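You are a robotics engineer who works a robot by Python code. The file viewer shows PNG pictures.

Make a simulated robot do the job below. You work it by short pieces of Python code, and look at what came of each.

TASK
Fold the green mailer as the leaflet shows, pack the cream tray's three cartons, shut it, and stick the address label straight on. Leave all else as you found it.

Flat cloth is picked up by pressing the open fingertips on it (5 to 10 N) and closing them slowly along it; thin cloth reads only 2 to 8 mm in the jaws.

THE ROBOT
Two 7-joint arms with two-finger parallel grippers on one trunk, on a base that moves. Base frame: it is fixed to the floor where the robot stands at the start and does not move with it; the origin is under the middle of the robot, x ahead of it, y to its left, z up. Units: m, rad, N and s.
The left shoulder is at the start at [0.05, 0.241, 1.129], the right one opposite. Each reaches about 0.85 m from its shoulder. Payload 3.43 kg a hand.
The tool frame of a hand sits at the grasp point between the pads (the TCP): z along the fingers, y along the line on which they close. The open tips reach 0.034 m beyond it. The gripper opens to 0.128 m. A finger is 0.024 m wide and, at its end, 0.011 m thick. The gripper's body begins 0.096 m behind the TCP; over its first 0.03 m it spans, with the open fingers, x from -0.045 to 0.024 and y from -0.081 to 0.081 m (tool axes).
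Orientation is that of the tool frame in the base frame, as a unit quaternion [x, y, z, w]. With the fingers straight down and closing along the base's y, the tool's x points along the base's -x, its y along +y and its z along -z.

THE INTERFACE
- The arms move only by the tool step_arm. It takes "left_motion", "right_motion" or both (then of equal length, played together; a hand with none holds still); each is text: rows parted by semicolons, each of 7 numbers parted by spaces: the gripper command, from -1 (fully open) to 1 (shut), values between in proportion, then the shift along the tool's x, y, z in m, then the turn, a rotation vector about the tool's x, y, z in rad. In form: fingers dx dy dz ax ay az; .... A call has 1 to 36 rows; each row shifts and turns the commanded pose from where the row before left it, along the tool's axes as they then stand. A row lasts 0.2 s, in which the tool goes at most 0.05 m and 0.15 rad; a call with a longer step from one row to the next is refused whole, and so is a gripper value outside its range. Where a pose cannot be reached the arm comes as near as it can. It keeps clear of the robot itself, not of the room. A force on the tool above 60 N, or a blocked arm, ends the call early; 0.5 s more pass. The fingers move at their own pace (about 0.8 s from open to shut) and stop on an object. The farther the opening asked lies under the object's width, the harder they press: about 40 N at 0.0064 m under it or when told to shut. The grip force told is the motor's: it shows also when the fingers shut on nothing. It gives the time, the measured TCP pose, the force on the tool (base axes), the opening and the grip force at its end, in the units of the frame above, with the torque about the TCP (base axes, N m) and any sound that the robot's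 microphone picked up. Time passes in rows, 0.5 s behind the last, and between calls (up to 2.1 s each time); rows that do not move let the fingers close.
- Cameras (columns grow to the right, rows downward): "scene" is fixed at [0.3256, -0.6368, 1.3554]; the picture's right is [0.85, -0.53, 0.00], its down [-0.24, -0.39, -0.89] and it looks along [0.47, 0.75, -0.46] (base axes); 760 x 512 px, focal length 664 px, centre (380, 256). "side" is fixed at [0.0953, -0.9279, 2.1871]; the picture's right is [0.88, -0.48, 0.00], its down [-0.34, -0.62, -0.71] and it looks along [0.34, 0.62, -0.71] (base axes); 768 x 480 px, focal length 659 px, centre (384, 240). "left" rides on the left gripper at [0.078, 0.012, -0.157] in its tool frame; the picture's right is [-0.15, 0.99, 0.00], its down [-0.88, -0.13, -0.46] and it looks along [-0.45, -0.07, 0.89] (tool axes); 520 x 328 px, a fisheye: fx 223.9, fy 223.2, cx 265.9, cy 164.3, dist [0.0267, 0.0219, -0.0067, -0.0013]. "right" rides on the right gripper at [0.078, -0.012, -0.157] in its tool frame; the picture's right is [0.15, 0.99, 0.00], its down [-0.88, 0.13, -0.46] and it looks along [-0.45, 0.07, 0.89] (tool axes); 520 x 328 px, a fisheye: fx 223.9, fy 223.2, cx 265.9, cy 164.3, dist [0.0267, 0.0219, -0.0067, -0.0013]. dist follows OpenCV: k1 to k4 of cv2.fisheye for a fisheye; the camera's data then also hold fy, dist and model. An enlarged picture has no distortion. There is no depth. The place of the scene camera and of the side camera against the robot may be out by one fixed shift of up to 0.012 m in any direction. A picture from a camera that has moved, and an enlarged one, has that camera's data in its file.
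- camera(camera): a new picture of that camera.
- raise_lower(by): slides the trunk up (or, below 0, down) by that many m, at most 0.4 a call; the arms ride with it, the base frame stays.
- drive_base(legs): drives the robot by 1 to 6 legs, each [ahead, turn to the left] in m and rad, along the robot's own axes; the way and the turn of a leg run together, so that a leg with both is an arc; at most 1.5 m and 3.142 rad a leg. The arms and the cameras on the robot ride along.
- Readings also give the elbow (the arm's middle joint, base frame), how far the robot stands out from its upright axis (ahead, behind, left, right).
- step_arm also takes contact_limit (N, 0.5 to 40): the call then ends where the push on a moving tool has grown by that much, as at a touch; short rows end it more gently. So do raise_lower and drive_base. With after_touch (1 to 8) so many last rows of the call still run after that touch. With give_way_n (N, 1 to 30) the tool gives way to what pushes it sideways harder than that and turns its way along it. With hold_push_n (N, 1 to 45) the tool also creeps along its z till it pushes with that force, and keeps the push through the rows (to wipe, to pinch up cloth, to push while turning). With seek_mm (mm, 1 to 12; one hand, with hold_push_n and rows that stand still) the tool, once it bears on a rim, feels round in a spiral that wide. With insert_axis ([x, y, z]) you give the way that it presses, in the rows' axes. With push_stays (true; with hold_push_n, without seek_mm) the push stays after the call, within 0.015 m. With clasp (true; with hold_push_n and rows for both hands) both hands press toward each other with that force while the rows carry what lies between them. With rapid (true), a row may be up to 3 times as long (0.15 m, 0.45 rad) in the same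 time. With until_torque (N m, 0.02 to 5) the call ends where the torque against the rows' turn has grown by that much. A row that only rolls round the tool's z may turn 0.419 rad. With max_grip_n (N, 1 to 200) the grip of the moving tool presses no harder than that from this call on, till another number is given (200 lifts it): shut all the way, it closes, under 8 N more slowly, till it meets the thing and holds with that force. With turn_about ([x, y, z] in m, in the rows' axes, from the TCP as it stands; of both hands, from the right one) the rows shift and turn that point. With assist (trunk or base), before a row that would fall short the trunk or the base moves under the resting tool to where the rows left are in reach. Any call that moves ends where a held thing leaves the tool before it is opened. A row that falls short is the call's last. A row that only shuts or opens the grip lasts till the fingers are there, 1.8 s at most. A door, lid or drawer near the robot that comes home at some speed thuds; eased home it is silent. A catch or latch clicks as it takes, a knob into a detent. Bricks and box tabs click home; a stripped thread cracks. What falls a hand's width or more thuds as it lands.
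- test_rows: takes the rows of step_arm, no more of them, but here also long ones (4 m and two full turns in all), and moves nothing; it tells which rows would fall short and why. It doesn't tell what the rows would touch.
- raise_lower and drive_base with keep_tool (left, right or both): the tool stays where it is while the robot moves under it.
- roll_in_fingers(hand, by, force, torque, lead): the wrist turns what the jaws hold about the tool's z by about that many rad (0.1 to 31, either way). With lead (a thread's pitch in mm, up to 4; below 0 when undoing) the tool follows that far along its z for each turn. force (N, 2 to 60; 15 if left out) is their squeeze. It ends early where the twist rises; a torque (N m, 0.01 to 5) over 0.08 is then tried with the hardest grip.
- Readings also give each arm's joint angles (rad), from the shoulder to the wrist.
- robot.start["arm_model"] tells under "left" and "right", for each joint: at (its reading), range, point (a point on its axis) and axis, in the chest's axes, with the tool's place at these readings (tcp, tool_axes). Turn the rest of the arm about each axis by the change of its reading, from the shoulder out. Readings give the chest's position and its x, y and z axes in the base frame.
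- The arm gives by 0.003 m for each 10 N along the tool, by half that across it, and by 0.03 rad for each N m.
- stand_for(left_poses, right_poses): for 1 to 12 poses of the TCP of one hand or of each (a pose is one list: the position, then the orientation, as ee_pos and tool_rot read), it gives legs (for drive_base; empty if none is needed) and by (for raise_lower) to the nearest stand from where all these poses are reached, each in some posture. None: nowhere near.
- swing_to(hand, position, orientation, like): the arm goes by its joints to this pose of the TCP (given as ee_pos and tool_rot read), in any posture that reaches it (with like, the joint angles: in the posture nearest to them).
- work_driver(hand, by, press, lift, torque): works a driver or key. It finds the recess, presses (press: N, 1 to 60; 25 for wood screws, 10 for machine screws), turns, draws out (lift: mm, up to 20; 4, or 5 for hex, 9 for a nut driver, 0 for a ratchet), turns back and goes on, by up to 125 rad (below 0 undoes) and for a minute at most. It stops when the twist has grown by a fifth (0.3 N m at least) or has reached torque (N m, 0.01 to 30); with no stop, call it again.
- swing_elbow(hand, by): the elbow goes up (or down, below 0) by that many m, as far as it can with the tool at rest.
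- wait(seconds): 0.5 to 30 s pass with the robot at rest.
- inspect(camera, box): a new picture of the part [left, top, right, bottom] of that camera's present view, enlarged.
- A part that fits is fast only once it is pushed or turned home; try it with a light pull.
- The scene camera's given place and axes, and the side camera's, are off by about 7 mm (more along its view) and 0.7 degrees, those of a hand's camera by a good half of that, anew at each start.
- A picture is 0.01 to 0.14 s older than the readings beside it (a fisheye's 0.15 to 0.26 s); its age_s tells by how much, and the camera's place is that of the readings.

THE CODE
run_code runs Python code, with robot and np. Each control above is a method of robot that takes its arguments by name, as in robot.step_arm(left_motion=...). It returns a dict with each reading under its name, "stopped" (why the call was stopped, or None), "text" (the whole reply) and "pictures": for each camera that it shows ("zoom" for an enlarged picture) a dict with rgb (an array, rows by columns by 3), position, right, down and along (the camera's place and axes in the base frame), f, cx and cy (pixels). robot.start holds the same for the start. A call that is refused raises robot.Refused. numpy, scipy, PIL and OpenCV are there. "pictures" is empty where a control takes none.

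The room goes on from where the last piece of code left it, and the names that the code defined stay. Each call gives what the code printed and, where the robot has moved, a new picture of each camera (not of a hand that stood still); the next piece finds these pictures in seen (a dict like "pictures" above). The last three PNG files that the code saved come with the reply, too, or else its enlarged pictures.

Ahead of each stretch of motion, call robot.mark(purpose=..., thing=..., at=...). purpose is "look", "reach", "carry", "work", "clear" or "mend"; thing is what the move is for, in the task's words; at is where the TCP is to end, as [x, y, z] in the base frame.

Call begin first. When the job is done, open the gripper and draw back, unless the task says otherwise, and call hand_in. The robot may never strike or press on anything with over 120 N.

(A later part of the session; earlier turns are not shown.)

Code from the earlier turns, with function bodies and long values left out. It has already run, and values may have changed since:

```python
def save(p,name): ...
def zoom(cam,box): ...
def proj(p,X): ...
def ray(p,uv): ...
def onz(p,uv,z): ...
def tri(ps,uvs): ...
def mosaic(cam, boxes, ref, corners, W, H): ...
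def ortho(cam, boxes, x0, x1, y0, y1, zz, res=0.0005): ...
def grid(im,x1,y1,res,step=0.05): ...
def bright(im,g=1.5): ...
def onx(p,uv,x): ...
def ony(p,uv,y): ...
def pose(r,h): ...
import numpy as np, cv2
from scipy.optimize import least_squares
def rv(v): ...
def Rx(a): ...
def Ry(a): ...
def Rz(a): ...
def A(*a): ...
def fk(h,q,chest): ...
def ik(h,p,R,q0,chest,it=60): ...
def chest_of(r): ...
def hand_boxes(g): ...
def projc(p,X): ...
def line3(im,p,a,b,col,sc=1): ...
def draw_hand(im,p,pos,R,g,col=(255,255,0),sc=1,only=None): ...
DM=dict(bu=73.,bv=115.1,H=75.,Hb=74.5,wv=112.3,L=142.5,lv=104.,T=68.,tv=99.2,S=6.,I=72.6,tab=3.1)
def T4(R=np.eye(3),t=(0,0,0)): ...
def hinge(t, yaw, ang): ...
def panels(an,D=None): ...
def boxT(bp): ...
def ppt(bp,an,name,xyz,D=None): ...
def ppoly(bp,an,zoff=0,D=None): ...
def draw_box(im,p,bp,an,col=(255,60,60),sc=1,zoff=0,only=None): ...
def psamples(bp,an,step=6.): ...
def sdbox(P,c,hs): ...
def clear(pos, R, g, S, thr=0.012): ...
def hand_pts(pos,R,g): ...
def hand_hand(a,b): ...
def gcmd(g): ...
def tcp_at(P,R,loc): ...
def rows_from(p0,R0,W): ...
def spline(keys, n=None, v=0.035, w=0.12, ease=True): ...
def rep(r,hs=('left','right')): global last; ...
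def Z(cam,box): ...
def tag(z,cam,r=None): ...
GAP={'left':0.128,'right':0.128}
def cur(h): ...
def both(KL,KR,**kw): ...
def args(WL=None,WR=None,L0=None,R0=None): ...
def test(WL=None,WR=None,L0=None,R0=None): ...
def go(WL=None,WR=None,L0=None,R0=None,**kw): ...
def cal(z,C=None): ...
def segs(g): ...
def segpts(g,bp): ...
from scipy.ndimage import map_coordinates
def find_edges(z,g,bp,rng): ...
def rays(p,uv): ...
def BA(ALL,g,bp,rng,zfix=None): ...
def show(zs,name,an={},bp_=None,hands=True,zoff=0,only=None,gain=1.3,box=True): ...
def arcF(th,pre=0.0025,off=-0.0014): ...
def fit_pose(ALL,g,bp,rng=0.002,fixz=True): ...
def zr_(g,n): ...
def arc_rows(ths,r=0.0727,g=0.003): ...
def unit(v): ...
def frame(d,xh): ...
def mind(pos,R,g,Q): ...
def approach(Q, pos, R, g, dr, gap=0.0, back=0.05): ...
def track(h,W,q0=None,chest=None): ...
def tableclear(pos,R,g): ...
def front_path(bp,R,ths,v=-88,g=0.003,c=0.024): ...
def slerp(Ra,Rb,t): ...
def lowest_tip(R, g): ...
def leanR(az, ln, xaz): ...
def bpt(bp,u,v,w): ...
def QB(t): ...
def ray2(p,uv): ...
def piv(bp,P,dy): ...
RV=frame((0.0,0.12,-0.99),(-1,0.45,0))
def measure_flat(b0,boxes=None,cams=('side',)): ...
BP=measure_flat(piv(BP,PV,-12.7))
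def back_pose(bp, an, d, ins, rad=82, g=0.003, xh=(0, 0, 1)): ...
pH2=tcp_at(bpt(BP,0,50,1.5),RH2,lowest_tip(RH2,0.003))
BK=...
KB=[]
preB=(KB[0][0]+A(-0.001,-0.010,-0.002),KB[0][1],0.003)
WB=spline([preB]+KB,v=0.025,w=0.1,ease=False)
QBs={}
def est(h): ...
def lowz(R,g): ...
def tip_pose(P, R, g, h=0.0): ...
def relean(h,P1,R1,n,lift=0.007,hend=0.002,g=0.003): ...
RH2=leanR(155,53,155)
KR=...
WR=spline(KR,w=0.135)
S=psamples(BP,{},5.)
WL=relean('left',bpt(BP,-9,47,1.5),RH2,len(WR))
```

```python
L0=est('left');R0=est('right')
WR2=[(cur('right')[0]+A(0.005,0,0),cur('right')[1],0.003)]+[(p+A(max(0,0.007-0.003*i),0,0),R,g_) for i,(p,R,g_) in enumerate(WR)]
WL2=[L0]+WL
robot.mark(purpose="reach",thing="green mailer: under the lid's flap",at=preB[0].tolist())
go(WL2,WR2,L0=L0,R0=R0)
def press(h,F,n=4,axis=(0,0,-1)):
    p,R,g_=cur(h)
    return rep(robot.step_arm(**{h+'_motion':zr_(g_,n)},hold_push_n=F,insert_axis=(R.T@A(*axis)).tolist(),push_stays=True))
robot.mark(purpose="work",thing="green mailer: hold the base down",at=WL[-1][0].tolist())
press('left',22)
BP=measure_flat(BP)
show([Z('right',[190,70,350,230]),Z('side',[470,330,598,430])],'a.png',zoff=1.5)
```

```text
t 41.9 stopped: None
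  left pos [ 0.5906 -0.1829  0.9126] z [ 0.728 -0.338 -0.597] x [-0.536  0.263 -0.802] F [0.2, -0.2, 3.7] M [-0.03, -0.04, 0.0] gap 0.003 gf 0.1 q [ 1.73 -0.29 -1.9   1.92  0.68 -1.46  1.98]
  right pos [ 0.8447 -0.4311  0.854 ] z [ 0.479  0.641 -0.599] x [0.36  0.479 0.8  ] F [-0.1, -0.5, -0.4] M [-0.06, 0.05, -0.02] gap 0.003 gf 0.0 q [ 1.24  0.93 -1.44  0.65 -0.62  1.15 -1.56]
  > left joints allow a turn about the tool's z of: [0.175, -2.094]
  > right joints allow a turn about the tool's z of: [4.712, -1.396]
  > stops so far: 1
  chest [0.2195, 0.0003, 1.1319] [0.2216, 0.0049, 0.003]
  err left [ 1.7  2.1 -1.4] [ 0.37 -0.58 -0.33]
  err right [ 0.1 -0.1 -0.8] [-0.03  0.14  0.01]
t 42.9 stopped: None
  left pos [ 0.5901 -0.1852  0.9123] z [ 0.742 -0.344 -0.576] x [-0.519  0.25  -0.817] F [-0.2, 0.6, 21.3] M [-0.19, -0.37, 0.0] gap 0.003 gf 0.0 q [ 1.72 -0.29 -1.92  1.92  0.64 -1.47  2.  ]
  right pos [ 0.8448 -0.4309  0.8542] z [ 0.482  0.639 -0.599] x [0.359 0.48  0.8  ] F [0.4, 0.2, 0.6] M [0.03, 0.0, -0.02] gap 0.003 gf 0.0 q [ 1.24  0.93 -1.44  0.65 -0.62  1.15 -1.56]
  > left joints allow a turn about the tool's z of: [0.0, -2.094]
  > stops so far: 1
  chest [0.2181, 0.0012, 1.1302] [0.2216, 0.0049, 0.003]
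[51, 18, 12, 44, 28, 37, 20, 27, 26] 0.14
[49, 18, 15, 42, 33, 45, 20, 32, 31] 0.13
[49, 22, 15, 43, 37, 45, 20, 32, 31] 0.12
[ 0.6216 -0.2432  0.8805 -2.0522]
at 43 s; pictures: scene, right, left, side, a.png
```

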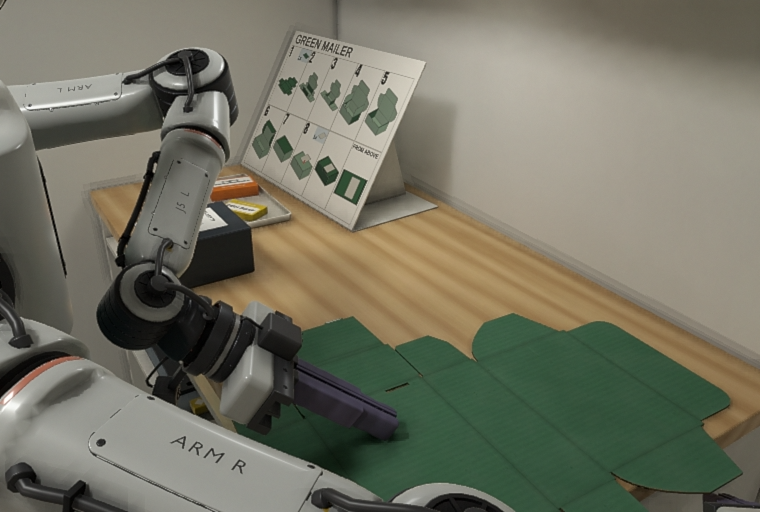

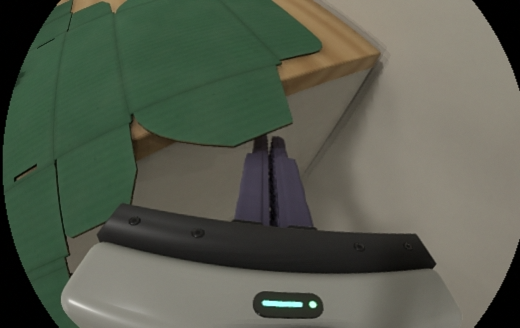

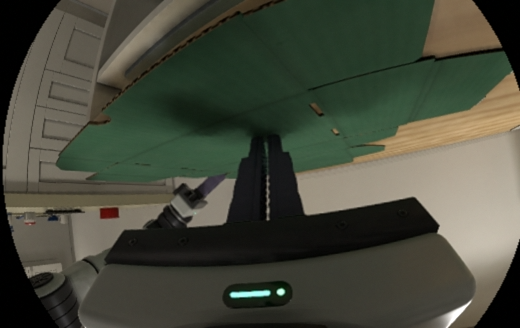

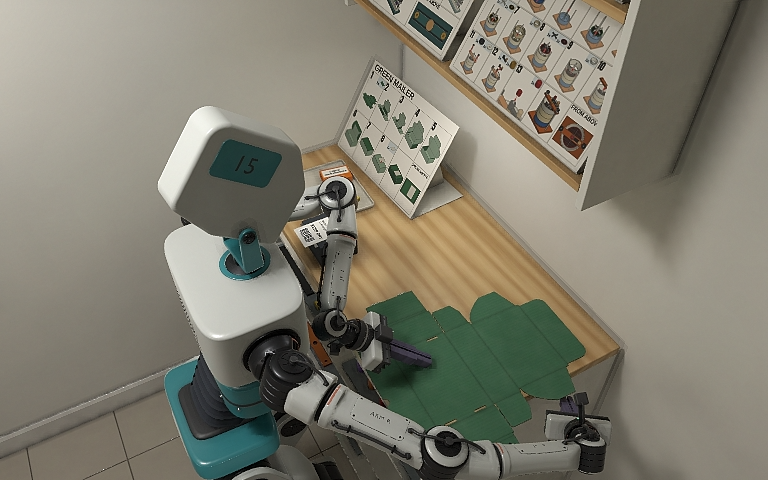

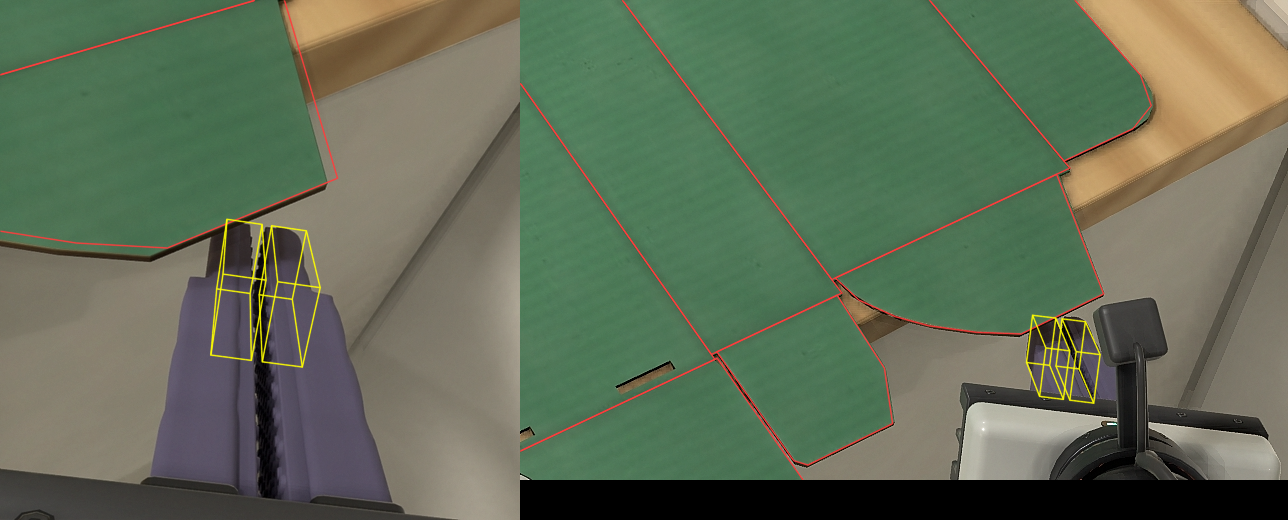

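```python
robot.mark(purpose="work",thing="green mailer: raise the back wall",at=KB[3][0].tolist())
WB=spline([cur('right')]+KB[:4],v=0.016,w=0.09)
print(len(WB),[round(tableclear(*w)*1000) for w in WB])
go(WR=WB+[WB[-1]]*2)
show([Z('side',[420,250,620,420]),Z('scene',[400,200,760,512])],'a.png',an=dict(B=30,lid=5,dR=10))
```

```text
9 [12, 9, 7, 7, 5, 16, 29, 42, 47]
t 45.2 stopped: None
  left pos [ 0.5905 -0.1856  0.9123] z [ 0.742 -0.344 -0.576] x [-0.519  0.25  -0.817] F [0.9, 0.9, 21.2] M [-0.19, -0.42, -0.03] gap 0.003 gf 0.0 q [ 1.72 -0.3  -1.91  1.92  0.64 -1.48  2.  ]
  right pos [ 0.8335 -0.3948  0.9453] z [ 0.521  0.84  -0.151] x [0.08  0.129 0.988] F [3.0, -4.0, -1.2] M [-0.01, 0.01, -0.15] gap 0.0024 gf 0.1 q [ 1.07  0.98 -1.16  0.72 -0.27  1.29 -1.75]
  > right joints allow a turn about the tool's z of: [4.887, -1.222]
  > stops so far: 1
  chest [0.2185, 0.0008, 1.13] [0.2216, 0.0049, 0.003]
  err right [-0.6 -4.2  2. ] [ 0.45 -0.25 -0.65]
at 45 s; pictures: scene, right, side, a.png
```

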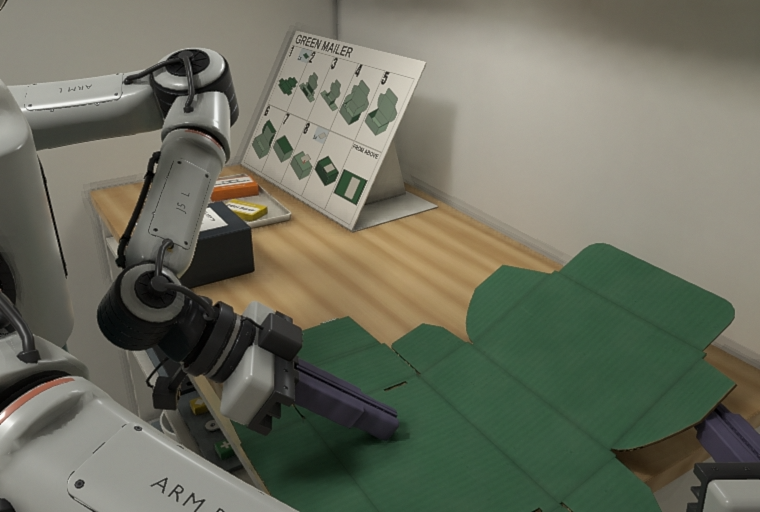

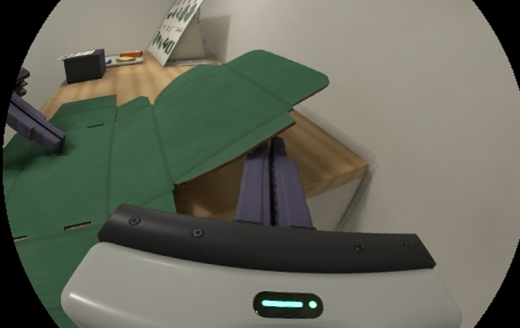

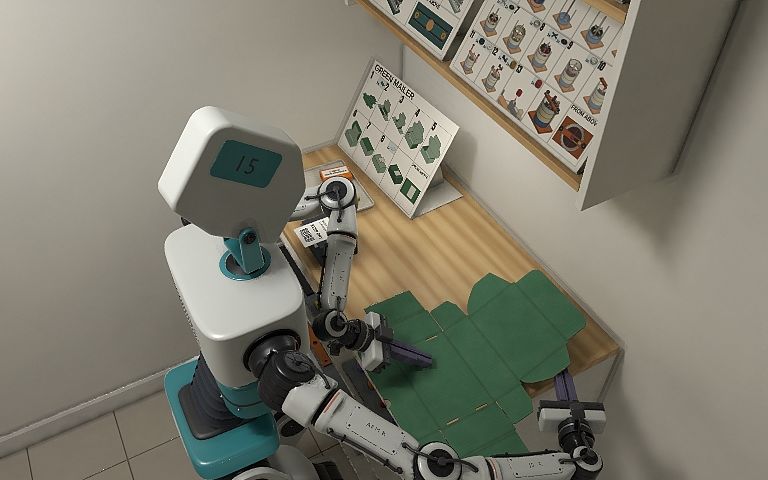

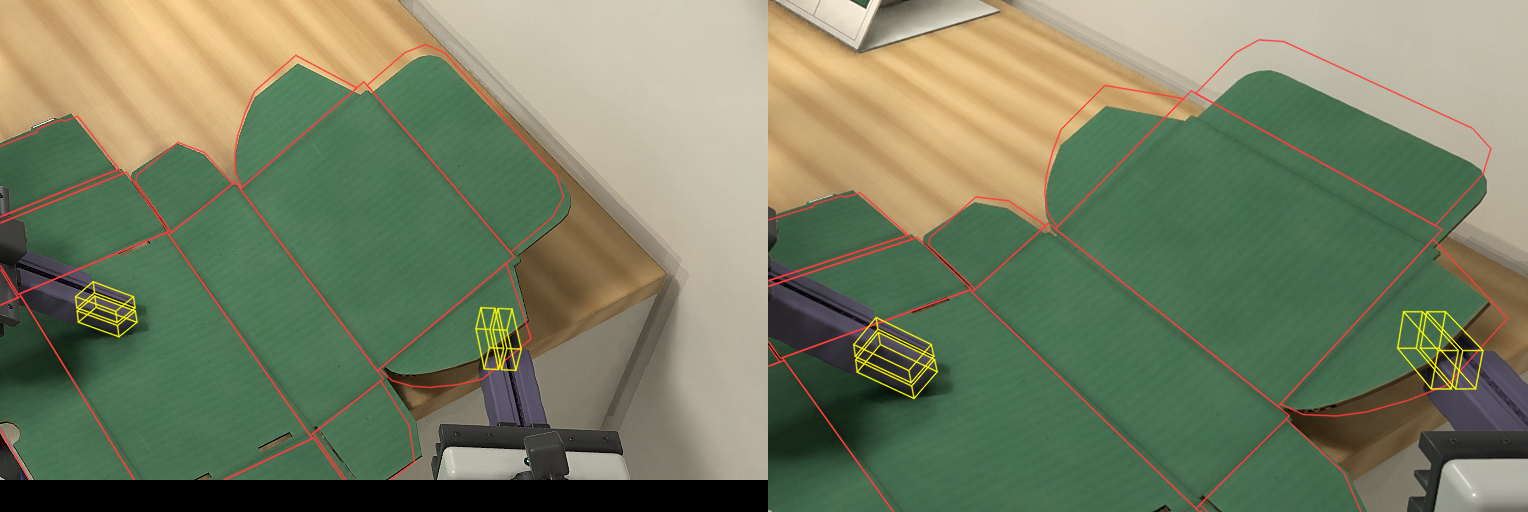

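```python
def fit(obs,an,free,bp=None,pose_free=False):
    bp=list(bp or BP)
    def un(x):
        a=dict(an);a.update(dict(zip(free,x)));b=list(bp)
        if pose_free: b[0]+=x[-3]/1000;b[1]+=x[-2]/1000;b[3]+=x[-1]
        return a,b
    def f(x):
        a,b=un(x);r=[]
        for z,n,loc,uv in obs:
            zc=cal(z);X=ppt(b,a,n,tuple(loc)+((0,) if len(loc)==2 else ()))
            d=ray2(zc,uv);e=X-zc['position'];r+=list((e-d*(e@d))*1000)
        r+=[(x[i]-an.get(k,0))*0.005 for i,k in enumerate(free)]
        if pose_free: r+=list(x[-3:]*0.02)
        return np.array(r)
    x0=[an.get(k,0) for k in free]+([0,0,0] if pose_free else [])
    s=least_squares(f,x0,loss='soft_l1',f_scale=1.5);a,b=un(s.x)
    print({k:round(float(a[k]),1) for k in free},np.round(b,4) if pose_free else '','res mm',np.linalg.norm(s.fun[:3*len(obs)].reshape(-1,3),axis=1).round(1))
    return a,b
za=Z('side',[420,250,620,420]);zb=Z('scene',[400,200,760,512])
L_,lv=DM['L'],DM['lv']
obs=[(za,'dL',(64,-110),(297,65)),(za,'lid',(L_,lv),(366,91)),(za,'lid',(L_,-lv),(519,262)),(za,'dR',(64,110),(529,320)),(za,'eBL',(67.2,-54),(178,143)),
(zb,'dL',(64,-110),(338,107)),(zb,'lid',(L_,lv),(426,116)),(zb,'lid',(L_,-lv),(672,254)),(zb,'dR',(64,110),(722,302)),(zb,'eBL',(67.2,-54),(209,203))]
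AN,b_=fit(obs,dict(B=25,lid=5,dR=20),['B','lid','dR','dL'],pose_free=True)
zs=[Z('right',[200,90,330,220]),Z('scene',[620,360,760,480])]
show(zs,'a.png',an=AN,bp_=b_,gain=1.8);show(zs,'b.png',box=False,hands=False,gain=1.8)
```

```text
{'B': 18.3, 'lid': 9.0, 'dR': 31.5, 'dL': 0.6} [ 0.6245 -0.2413  0.8805 -0.5767] res mm [1.5 1.8 1.8 1.  1.8 0.6 0.6 0.5 0.4 2. ]
at 45 s; pictures: a.png, b.png
```

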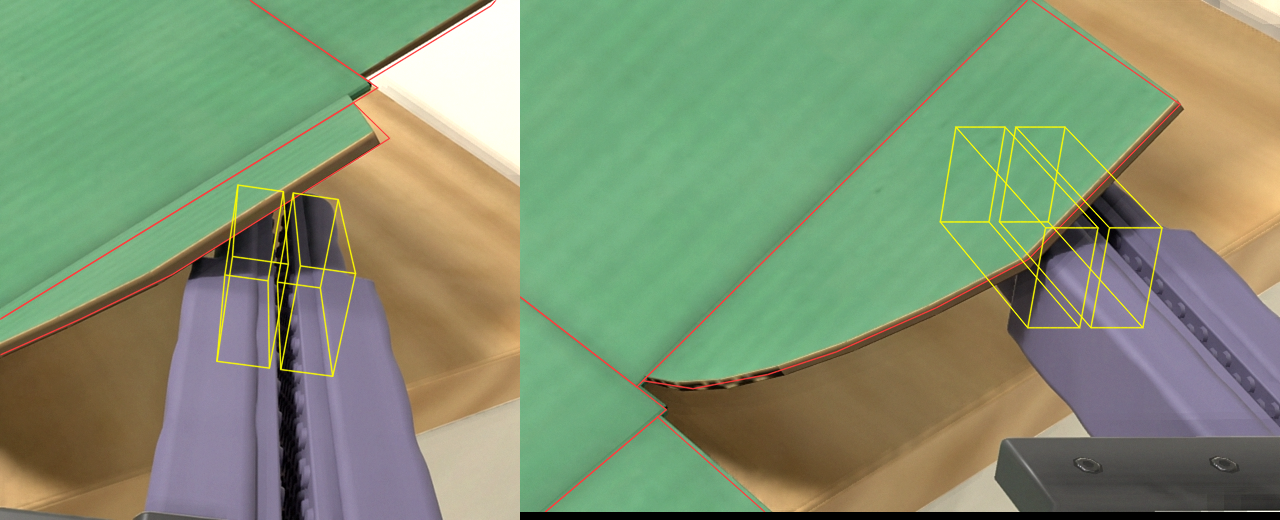

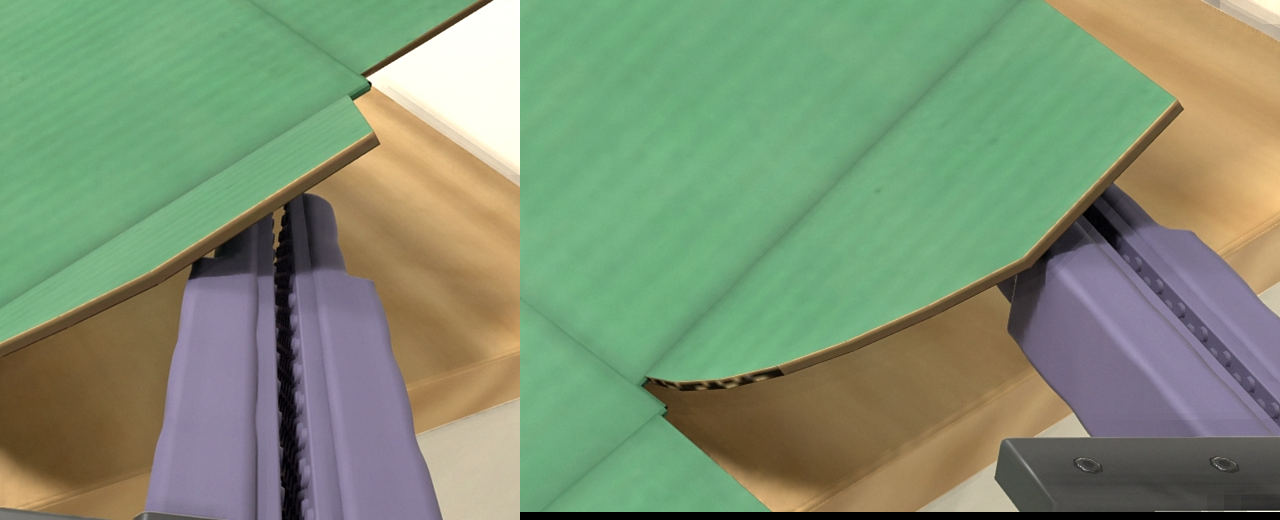

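```python
BP=b_
p,R,_=cur('right')
def to_panel(bp,an,name,X):
    M=panels(an)[name][0];q=Rz(-bp[3])@(np.asarray(X)-A(*bp[:3]))*1000
    return (np.linalg.inv(M)@np.r_[q,1])[:3]
for x in(0.012,-0.012):
  for y in(-0.0125,0.0125):
    X=p+R@A(x,y,0.033);print(x,y,'dR',to_panel(BP,AN,'dR',X).round(1),'lid',to_panel(BP,AN,'lid',X).round(1))
def lid_pose(bp,an,d,vin,rad,g=0.003,xh=None,pan='lid'):
    M=panels(an)[pan][0];n=Rz(bp[3])@M[:3,2]
    R=Rz(bp[3])@frame(d,M[:3,2] if xh is None else xh);S=psamples(bp,an,3.)
    tip=ppt(bp,an,pan,(rad,-(DM['lv']-vin),-12))
    p=approach(S[pan],tcp_at(tip,R,(0,0,0.034)),R,g,n,back=0.04)
    return (p,R,g),S
KB2=[]
for B_,l_,d,vin,xh in[(19,9,(0.45,0.89,-0.06),12,(-0.3,0,1)),(32,9,(0.42,0.90,0.04),15,(-0.4,0,1)),(47,9,(0.36,0.93,0.05),16,(-0.4,0,1)),(62,9,(0.29,0.95,-0.02),16,(-0.3,0,1)),(77,9,(0.2,0.97,-0.1),16,(-0.15,0,1)),(92,9,(0.14,0.97,-0.2),16,(0,0,1)),(107,9,(0.12,0.95,-0.28),16,(0.2,0,1)),(122,9,(0.12,0.93,-0.33),16,(0.3,0,1))]:
    w,S=lid_pose(BP,dict(B=B_,lid=l_,dR=20),d,vin,74,xh=xh);KB2.append(w)
    print(B_,w[0].round(3),'tab',round(tableclear(*w)*1000),[(float(a),b,c) for a,b,c in clear(*w,S,0.02)][:6])
WB=spline([cur('right')]+KB2,v=0.025,w=0.1,ease=False)
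print([round(float(t[0][3]),2) for t in track('right',WB)],max(t[1] for t in track('right',WB)));t_=test(WR=WB)
```

```text
0.012 -0.0125 dR [15.6 90.3 -0.2] lid [  90.3 -115.5    8. ]
0.012 0.0125 dR [ 21.5 109.3 -15.3] lid [ 109.3 -128.4   -1.8]
-0.012 -0.0125 dR [  7.7  77.7 -19. ] lid [  77.7 -118.6  -12.2]
-0.012 0.0125 dR [ 13.6  96.7 -34.2] lid [  96.7 -131.5  -22. ]
19 [ 0.824 -0.364  0.923] tab 27 [(-3.0, 'body', 'eBR'), (-0.6, 'fin-1', 'dR'), (-0.1, 'body2', 'iR'), (0.1, 'tip-1', 'lid'), (0.2, 'tip-1', 'dR'), (4.1, 'tip+1', 'dR')]
32 [ 0.813 -0.361  0.95 ] tab 43 [(-3.3, 'body', 'eBR'), (-0.6, 'fin-1', 'dR'), (0.1, 'tip-1', 'lid'), (0.2, 'tip-1', 'dR'), (1.0, 'body2', 'iR'), (5.6, 'tip+1', 'lid')]
47 [ 0.794 -0.361  0.98 ] tab 55 [(-1.8, 'fin-1', 'dR'), (0.0, 'tip-1', 'lid'), (0.1, 'tip-1', 'dR'), (8.5, 'tip+1', 'dR'), (8.5, 'tip+1', 'lid'), (8.6, 'body', 'eBR')]
62 [ 0.766 -0.361  1.008] tab 88 [(-3.0, 'fin-1', 'dR'), (-0.2, 'tip-1', 'dR'), (0.0, 'tip-1', 'lid'), (11.4, 'tip+1', 'dR'), (11.4, 'tip+1', 'lid'), (12.7, 'fin+1', 'dR')]
77 [ 0.73  -0.362  1.028] tab 123 [(-2.4, 'fin-1', 'dR'), (0.1, 'tip-1', 'lid'), (0.2, 'tip-1', 'dR'), (13.7, 'tip+1', 'dR'), (13.7, 'tip+1', 'lid'), (16.5, 'fin+1', 'dR')]
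92 [ 0.691 -0.361  1.036] tab 139 [(0.0, 'tip-1', 'lid'), (0.1, 'tip-1', 'dR'), (0.4, 'fin-1', 'dR'), (13.7, 'tip+1', 'dR'), (13.7, 'tip+1', 'lid'), (18.3, 'fin-1', 'lid')]
107 [ 0.654 -0.36   1.035] tab 133 [(0.0, 'tip-1', 'lid'), (0.3, 'tip-1', 'dR'), (4.4, 'fin-1', 'dR'), (11.0, 'tip+1', 'lid'), (11.1, 'tip+1', 'dR'), (19.5, 'fin-1', 'lid')]
122 [ 0.617 -0.359  1.021] tab 117 [(0.0, 'tip-1', 'lid'), (1.8, 'tip-1', 'dR'), (7.1, 'tip+1', 'lid'), (8.6, 'tip+1', 'dR'), (9.5, 'fin-1', 'dR')]
[0.69, 0.68, 0.66, 0.68, 0.74, 0.81, 0.9, 0.98, 1.04, 1.12, 1.2, 1.28, 1.35, 1.44, 1.54] 3.560124051640777e-05
TEST: every row is in reach
at 45 s; pictures: scene, side
```

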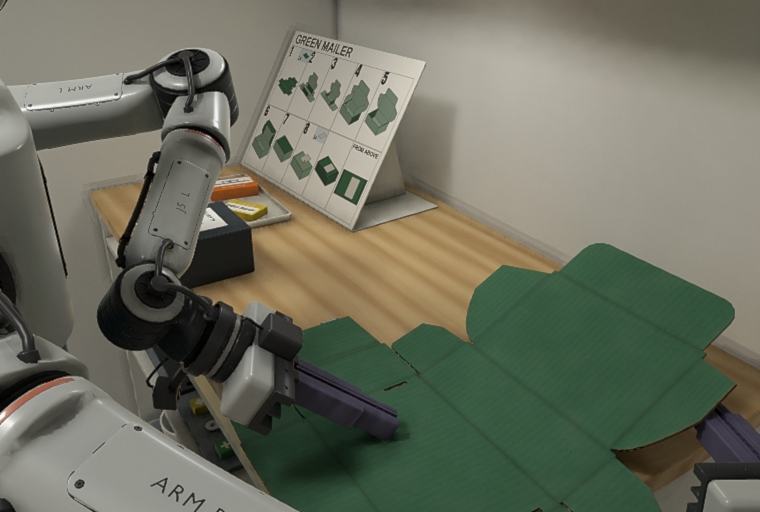

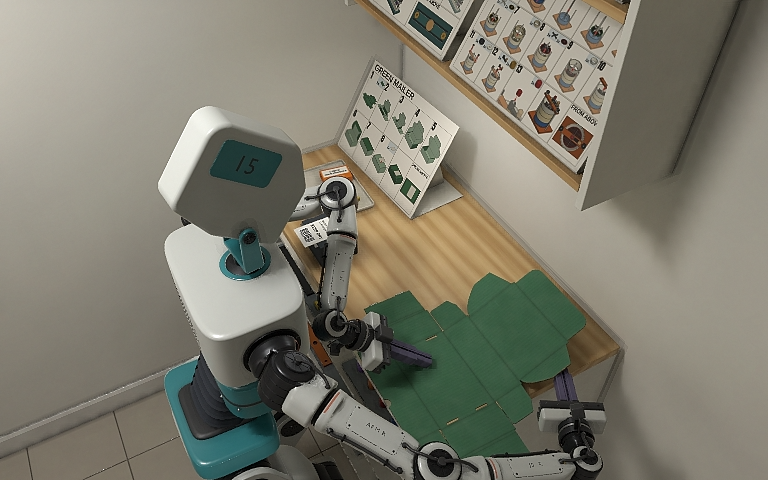

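```python
KB2=[]
for B_,l_,d,vin,rad,xh in[(18,9,(0.47,0.87,-0.14),1,90,(0,0,1)),(32,9,(0.43,0.90,-0.02),5,88,(0,0,1)),(47,9,(0.36,0.93,0.03),9,84,(0,0,1)),(62,9,(0.27,0.96,-0.02),11,80,(0,0,1)),(77,9,(0.18,0.98,-0.1),12,76,(0,0,1)),(92,9,(0.13,0.97,-0.2),13,72,(0,0,1)),(107,9,(0.12,0.95,-0.28),13,72,(0.2,0,1)),(122,9,(0.12,0.93,-0.33),13,72,(0.3,0,1))]:
    w,S=lid_pose(BP,dict(B=B_,lid=l_,dR=22),d,vin,rad,xh=xh);KB2.append(w)
    print(B_,w[0].round(3),'tab',round(tableclear(*w)*1000),[(float(a),b,c) for a,b,c in clear(*w,S,0.015) if not b.startswith('tip')][:6])
WB=spline([cur('right')]+KB2,v=0.025,w=0.1,ease=False)
print([round(float(t[0][3]),2) for t in track('right',WB)],max(t[1] for t in track('right',WB)));t_=test(WR=WB)
```

```text
18 [ 0.838 -0.374  0.931] tab 35 [(-2.4, 'fin-1', 'dR'), (8.0, 'fin+1', 'dR'), (10.1, 'body', 'eBR')]
32 [ 0.823 -0.371  0.961] tab 61 [(-1.9, 'fin-1', 'dR'), (11.9, 'fin+1', 'dR')]
47 [ 0.798 -0.368  0.99 ] tab 81 [(-1.9, 'fin-1', 'dR'), (14.3, 'fin+1', 'dR')]
62 [ 0.766 -0.367  1.015] tab 111 [(-1.9, 'fin-1', 'dR')]
77 [ 0.728 -0.366  1.03 ] tab 135 [(-0.5, 'fin-1', 'dR')]
92 [ 0.691 -0.364  1.034] tab 137 [(2.5, 'fin-1', 'dR')]
107 [ 0.655 -0.363  1.033] tab 131 [(6.0, 'fin-1', 'dR')]
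122 [ 0.618 -0.362  1.02 ] tab 115 [(11.2, 'fin-1', 'dR')]
[0.64, 0.63, 0.69, 0.76, 0.83, 0.9, 0.98, 1.07, 1.18, 1.27, 1.34, 1.43, 1.52] 4.128480240759068e-05
TEST: every row is in reach
at 45 s; pictures: scene, side
```

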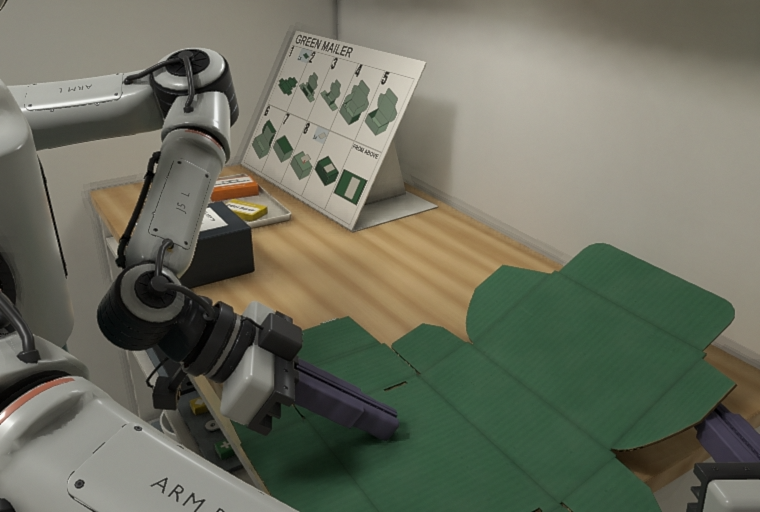

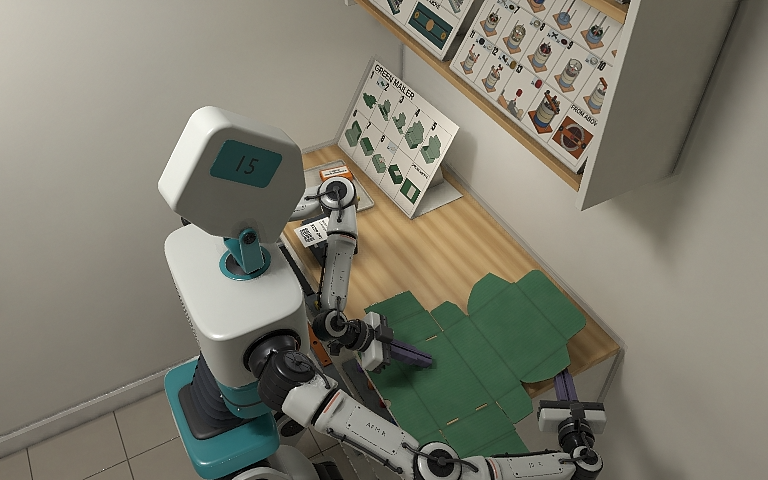

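```python
R0=est('right')
mid=(R0[0]*0.5+KB2[0][0]*0.5+A(0,-0.001,-0.004),slerp(R0[1],KB2[0][1],0.5),0.003)
WB=spline([R0,mid]+KB2[:4],v=0.018,w=0.09)
robot.mark(purpose="work",thing="green mailer: raise the back wall",at=KB2[3][0].tolist())
go(WR=WB+[WB[-1]]*2,R0=R0)
za=Z('side',[400,220,620,420]);zb=Z('scene',[340,130,760,512])
show([za,zb],'a.png',an=dict(B=62,lid=9,dR=22))
```

```text
t 47.7 stopped: None
  left pos [ 0.5902 -0.1857  0.9122] z [ 0.742 -0.345 -0.574] x [-0.518  0.249 -0.819] F [0.8, -1.0, 22.9] M [-0.22, -0.43, -0.03] gap 0.003 gf 0.0 q [ 1.72 -0.3  -1.92  1.92  0.64 -1.48  2.  ]
  right pos [ 0.7655 -0.3627  1.0148] z [ 0.272  0.962 -0.022] x [0.01 0.02 1.  ] F [1.5, -0.5, -1.2] M [0.04, -0.01, 0.04] gap 0.0029 gf 0.1 q [ 1.08  1.08 -1.12  0.9  -0.2   1.51 -1.7 ]
  > right joints allow a turn about the tool's z of: [4.887, -1.396]
  > stops so far: 1
  chest [0.2187, 0.0011, 1.1323] [0.2216, 0.0049, 0.003]
  err right [-0.3  3.8  0.1] [-0.03  0.25  0.48]
at 48 s; pictures: scene, right, side, a.png
```

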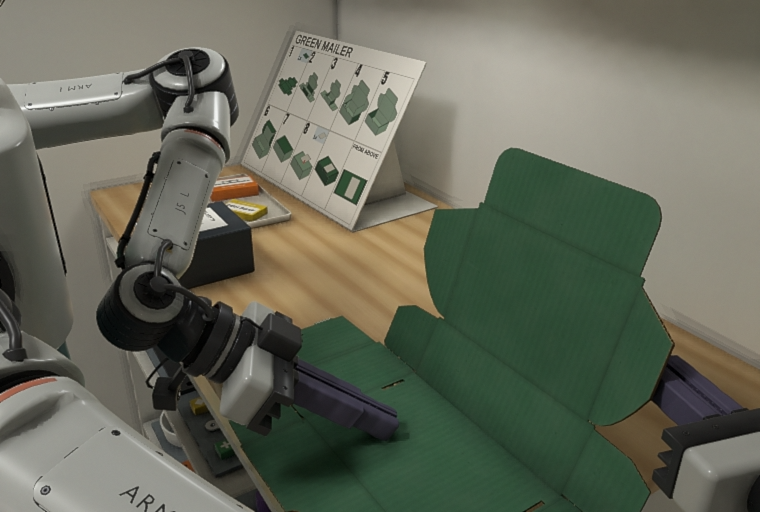

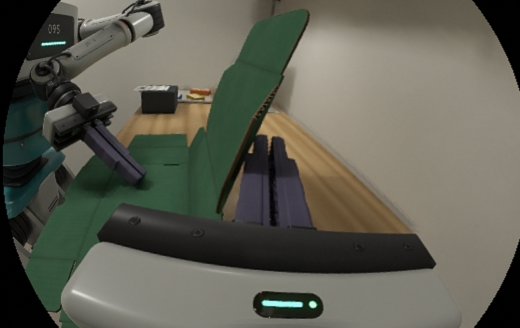

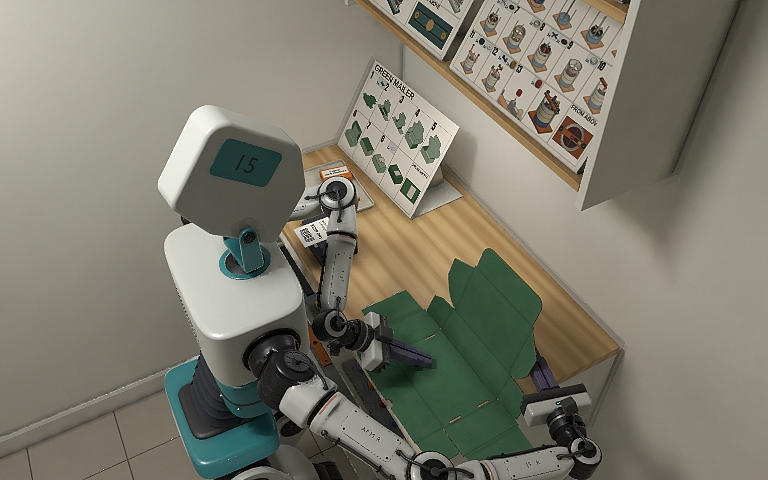

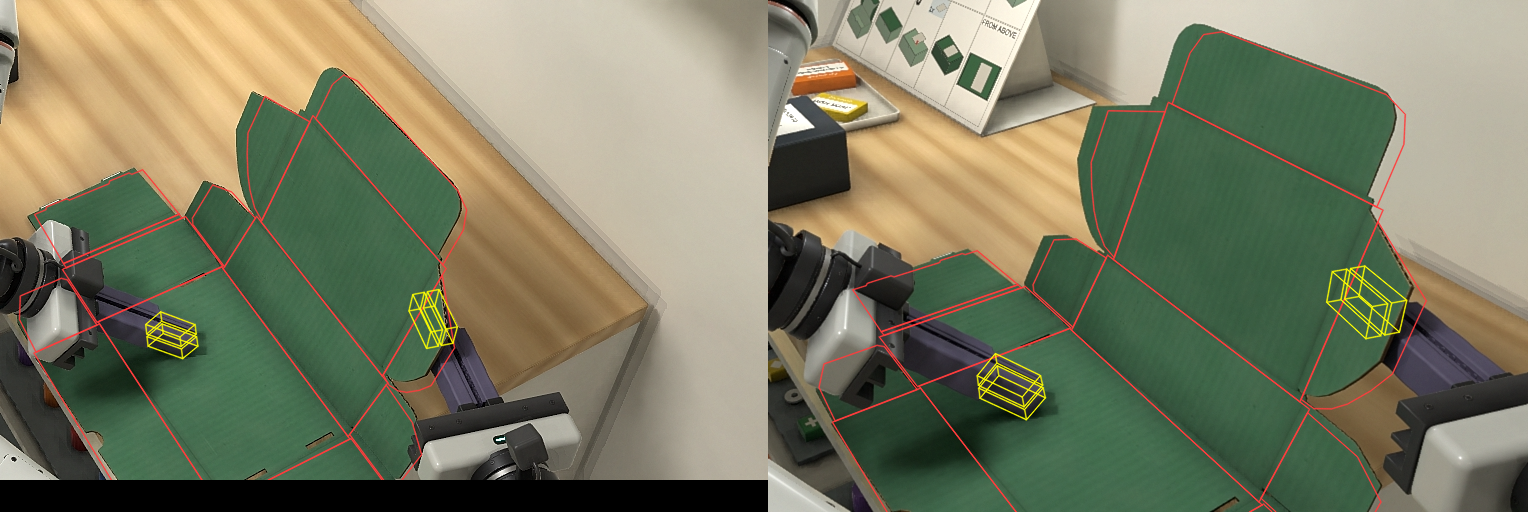

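```python
def greenness(z):
    if 'gr' not in z:
        im=z['rgb'].astype(np.float32);s=im.sum(2)+25
        z['gr']=cv2.GaussianBlur(np.minimum(im[...,1]-im[...,0],(im[...,1]-im[...,2])*2.0)/s,(0,0),0.7)
    return z['gr']
def edge_list(an):
    E=[]
    for n,(M,pl) in panels(an).items():
        pl=np.array(pl,float);ar=np.sum(pl[:,0]*np.roll(pl[:,1],-1)-pl[:,1]*np.roll(pl[:,0],-1))
        for i in range(len(pl)):
            a,b=pl[i-1],pl[i];L=np.linalg.norm(b-a)
            if L<12: continue
            if n in('dL','dR') and max(abs(a[1]),abs(b[1]))<63 and min(a[0],b[0])>0: continue
            if n=='tuck' and abs(a[0]-b[0])>1 and abs(a[1]-b[1])>1: continue
            t=(b-a)/L;nr=np.array([t[1],-t[0]])*np.sign(ar)
            k=max(2,int(L/9))
            for s in (np.arange(k)+0.5)/k: E.append((n,a+(b-a)*s,nr,t))
    return E
def world_M(bp,an):
    B=T4(Rz(bp[3])/1000,bp[:3]);return {n:B@M for n,(M,pl) in panels(an).items()}
def auto_fit(zs,an,free,bp=None,pose_free=True,rngs=(8,5,3,2),only=None,verbose=True,tilt=False):
    bp=list(bp or BP);an=dict(an)
    for rng in rngs:
        E=[e for e in edge_list(an) if only is None or e[0] in only];MW=world_M(bp,an);OB=[]
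        for z in zs:
            zc=cal(z);gr=greenness(z);H,W=gr.shape;mask=np.zeros((H,W),np.uint8)
            for n,Q in ppoly(bp,an).items():
                Qd=np.vstack([np.linspace(Q[i-1],Q[i],5) for i in range(len(Q))]);Qd=Qd[(Qd-zc['position'])@zc['along']>0.01]
                if len(Qd)>2: cv2.fillPoly(mask,[np.clip(projc(zc,Qd),-5000,5000).astype(np.int32)],1)
            for n,pt,nr,t in E:
                M=MW[n];X=(M@np.r_[pt,0,1])[:3];nz=M[:3,2]*1000;vd=unit(zc['position']-X)
                if -vd@zc['along']<0.2 or abs(vd@nz)<0.15: continue
                off=1.5*np.sign(vd@nz);X=(M@np.r_[pt,off,1])[:3];T=M[:3,:2]@t;N=unit(np.cross(T,vd))
                if N@(M[:3,:2]@nr)<0: N=-N
                ts=np.arange(-rng-1.5,rng+1.5,0.15)/1000;uv=projc(zc,X+ts[:,None]*N)
                if uv.min()<2 or uv[:,0].max()>W-3 or uv[:,1].max()>H-3: continue
                uo=projc(zc,X+np.array([0.003,0.006])[:,None]*N).round().astype(int)
                if uo.min()<0 or uo[:,0].max()>=W or uo[:,1].max()>=H or mask[uo[:,1],uo[:,0]].any(): continue
                pr=map_coordinates(gr,[uv[:,1],uv[:,0]],order=1);ins=np.percentile(pr,90)
                if ins<0.06: continue
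                k=np.where((pr[:-1]>=0.4*ins)&(pr[1:]<0.4*ins))[0]
                if len(k)==0: continue
                k=k[np.argmin(np.abs(ts[k]))]
                if abs(ts[k])*1000>rng or pr[k:k+12].min()>0.015: continue
                OB.append((n,np.r_[pt,off,1],X+(ts[k]+0.000075)*N,N))
        def un(x):
            a=dict(an);a.update(dict(zip(free,x)));b=list(bp)
            if pose_free: b[0]+=x[-3]/1000;b[1]+=x[-2]/1000;b[3]+=x[-1]
            return a,b
        def f(x):
            a,b=un(x);MW=world_M(b,a)
            r=[((MW[n]@q)[:3]-Y)@N*1000 for n,q,Y,N in OB]
            return np.r_[r,(x-x0)*0.03]
        x0=np.array([an.get(k,0) for k in free]+([0,0,0] if pose_free else []),float)
        s=least_squares(f,x0,loss='cauchy',f_scale=max(0.7,rng/4));an,bp=un(s.x)
    cnt={}
    for o in OB: cnt[o[0]]=cnt.get(o[0],0)+1
    if verbose: print({k:round(float(an[k]),1) for k in free},np.round(bp,4),'med',np.median(np.abs(s.fun[:len(OB)])).round(2),cnt)
    return an,bp
def views(extra=()):
    return [Z('side',[345,215,605,400]),Z('side',[345,320,605,480]),Z('scene',[220,100,600,356]),Z('scene',[220,260,600,512]),Z('scene',[400,100,760,356]),Z('scene',[400,260,760,512])]+list(extra)
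zs=views()
AN,BP=auto_fit(zs,dict(B=62,lid=9,dR=25),['B','lid','dR','dL','tuck'],rngs=(12,8,5,3,2))
show([za,zb],'a.png',an=AN)
```

```text
{'B': 64.0, 'lid': 8.3, 'dR': 27.2, 'dL': 0.1, 'tuck': 0.6} [ 0.6279 -0.2384  0.8805  1.8048] med 0.29 {'F': 40, 'eFL': 10, 'eBL': 57, 'eBR': 19, 'lid': 9, 'tuck': 66, 'dL': 40, 'dR': 44, 'oL': 6, 'iL': 48, 'eFR': 6, 'oR': 2, 'iR': 6}
at 48 s; pictures: a.png
```

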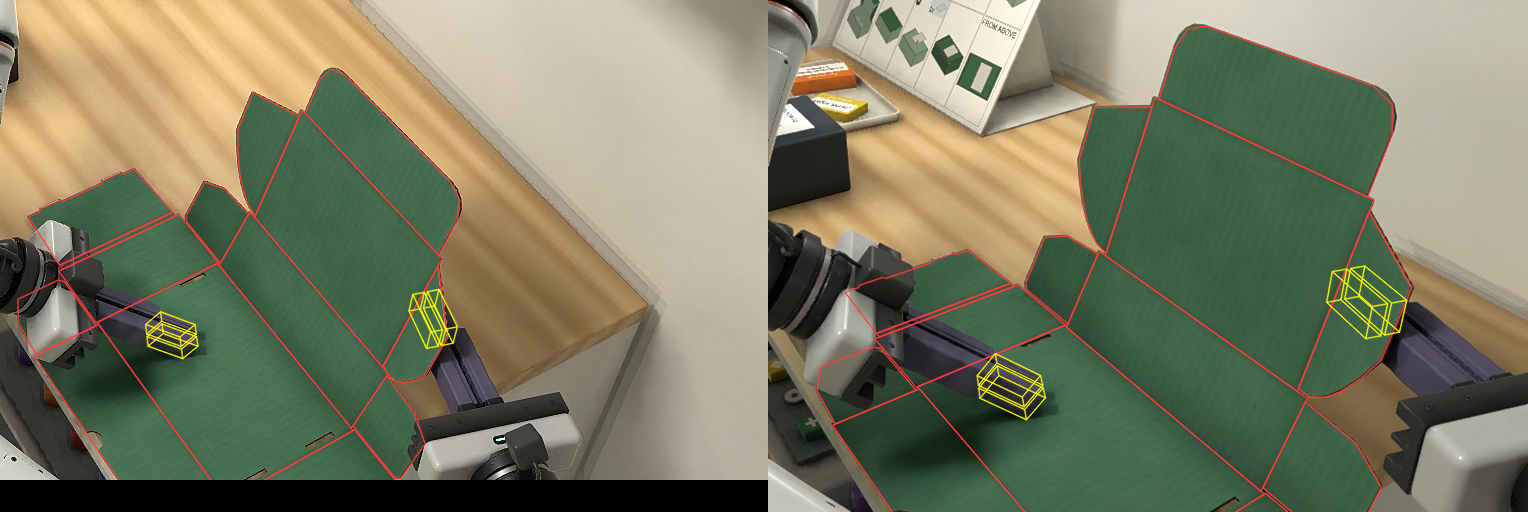

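```python
p,R,_=cur('right');print(to_panel(BP,AN,'lid',p+R@A(0,0,0.034)).round(1),clear(p,R,0.003,psamples(BP,AN,3.),0.004))
KB3=[]
for B_,l_,d,vin,rad,xh in[(77,8,(0.18,0.98,-0.1),11,78,(0,0,1)),(90,8,(0.13,0.97,-0.19),12,76,(0,0,1)),(102,8,(0.10,0.96,-0.26),12,75,(0.15,0,1))]:
    w,S=lid_pose(BP,dict(B=B_,lid=l_,dR=27),d,vin,rad,xh=xh);KB3.append(w)
    print(B_,w[0].round(3),[(float(a),b,c) for a,b,c in clear(*w,S,0.015) if not b.startswith('tip')][:6],clear(*cur('left'),{k:S[k] for k in('lid','dL','tuck','B','eBL')},0.08)[:1])
R0=cur('right')
WB=spline([R0]+KB3,v=0.02,w=0.09)
robot.mark(purpose="work",thing="green mailer: raise the back wall",at=KB3[-1][0].tolist())
go(WR=WB+[WB[-1]]*2,R0=R0)
zs=views()
AN,BP=auto_fit(zs,dict(AN,B=102),['B','lid','dR','dL','tuck'],rngs=(12,8,5,3,2))
show([zs[0],zs[4]],'a.png',an=AN)
```

```text
[ 76.7 -96.2 -17.6] [(np.float64(-1.7), 'tip-1', 'lid'), (np.float64(-1.5), 'tip-1', 'dR'), (np.float64(-1.2), 'fin-1', 'dR')]
77 [ 0.738 -0.359  1.031] [(2.0, 'fin-1', 'dR')] [(np.float64(72.8), 'tip+1', 'B')]
90 [ 0.705 -0.359  1.038] [(4.9, 'fin-1', 'dR')] [(np.float64(69.6), 'tip+1', 'B')]
102 [ 0.676 -0.36   1.038] [(8.2, 'fin-1', 'dR')] [(np.float64(63.5), 'tip+1', 'B')]
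t 50.3 stopped: None
  left pos [ 0.5901 -0.1855  0.9122] z [ 0.742 -0.346 -0.574] x [-0.516  0.251 -0.819] F [-0.3, -0.8, 22.5] M [-0.18, -0.4, -0.01] gap 0.003 gf 0.1 q [ 1.72 -0.3  -1.92  1.92  0.64 -1.47  2.  ]
  right pos [ 0.6775 -0.3617  1.0366] z [ 0.069  0.962 -0.263] x [0.169 0.248 0.954] F [1.0, 1.2, 1.1] M [0.06, -0.01, -0.07] gap 0.0029 gf 0.0 q [ 1.18  1.29 -1.15  1.2  -0.38  1.61 -1.43]
  > right joints allow a turn about the tool's z of: [4.538, -1.571]
  > stops so far: 1
  chest [0.2185, 0.0014, 1.1323] [0.2216, 0.0049, 0.003]
  err right [ 1.  -2.  -1.1] [-0.17 -0.08  0.05]
{'B': 101.3, 'lid': 6.4, 'dR': 14.2, 'dL': -0.2, 'tuck': 0.7} [ 0.6277 -0.2385  0.8805  1.7555] med 0.2 {'F': 40, 'eFL': 10, 'eBL': 29, 'eBR': 9, 'lid': 16, 'oL': 3, 'iL': 48, 'eFR': 12, 'oR': 1, 'iR': 6, 'tuck': 51, 'dL': 13, 'dR': 28}
at 50 s; pictures: scene, right, side, a.png
```

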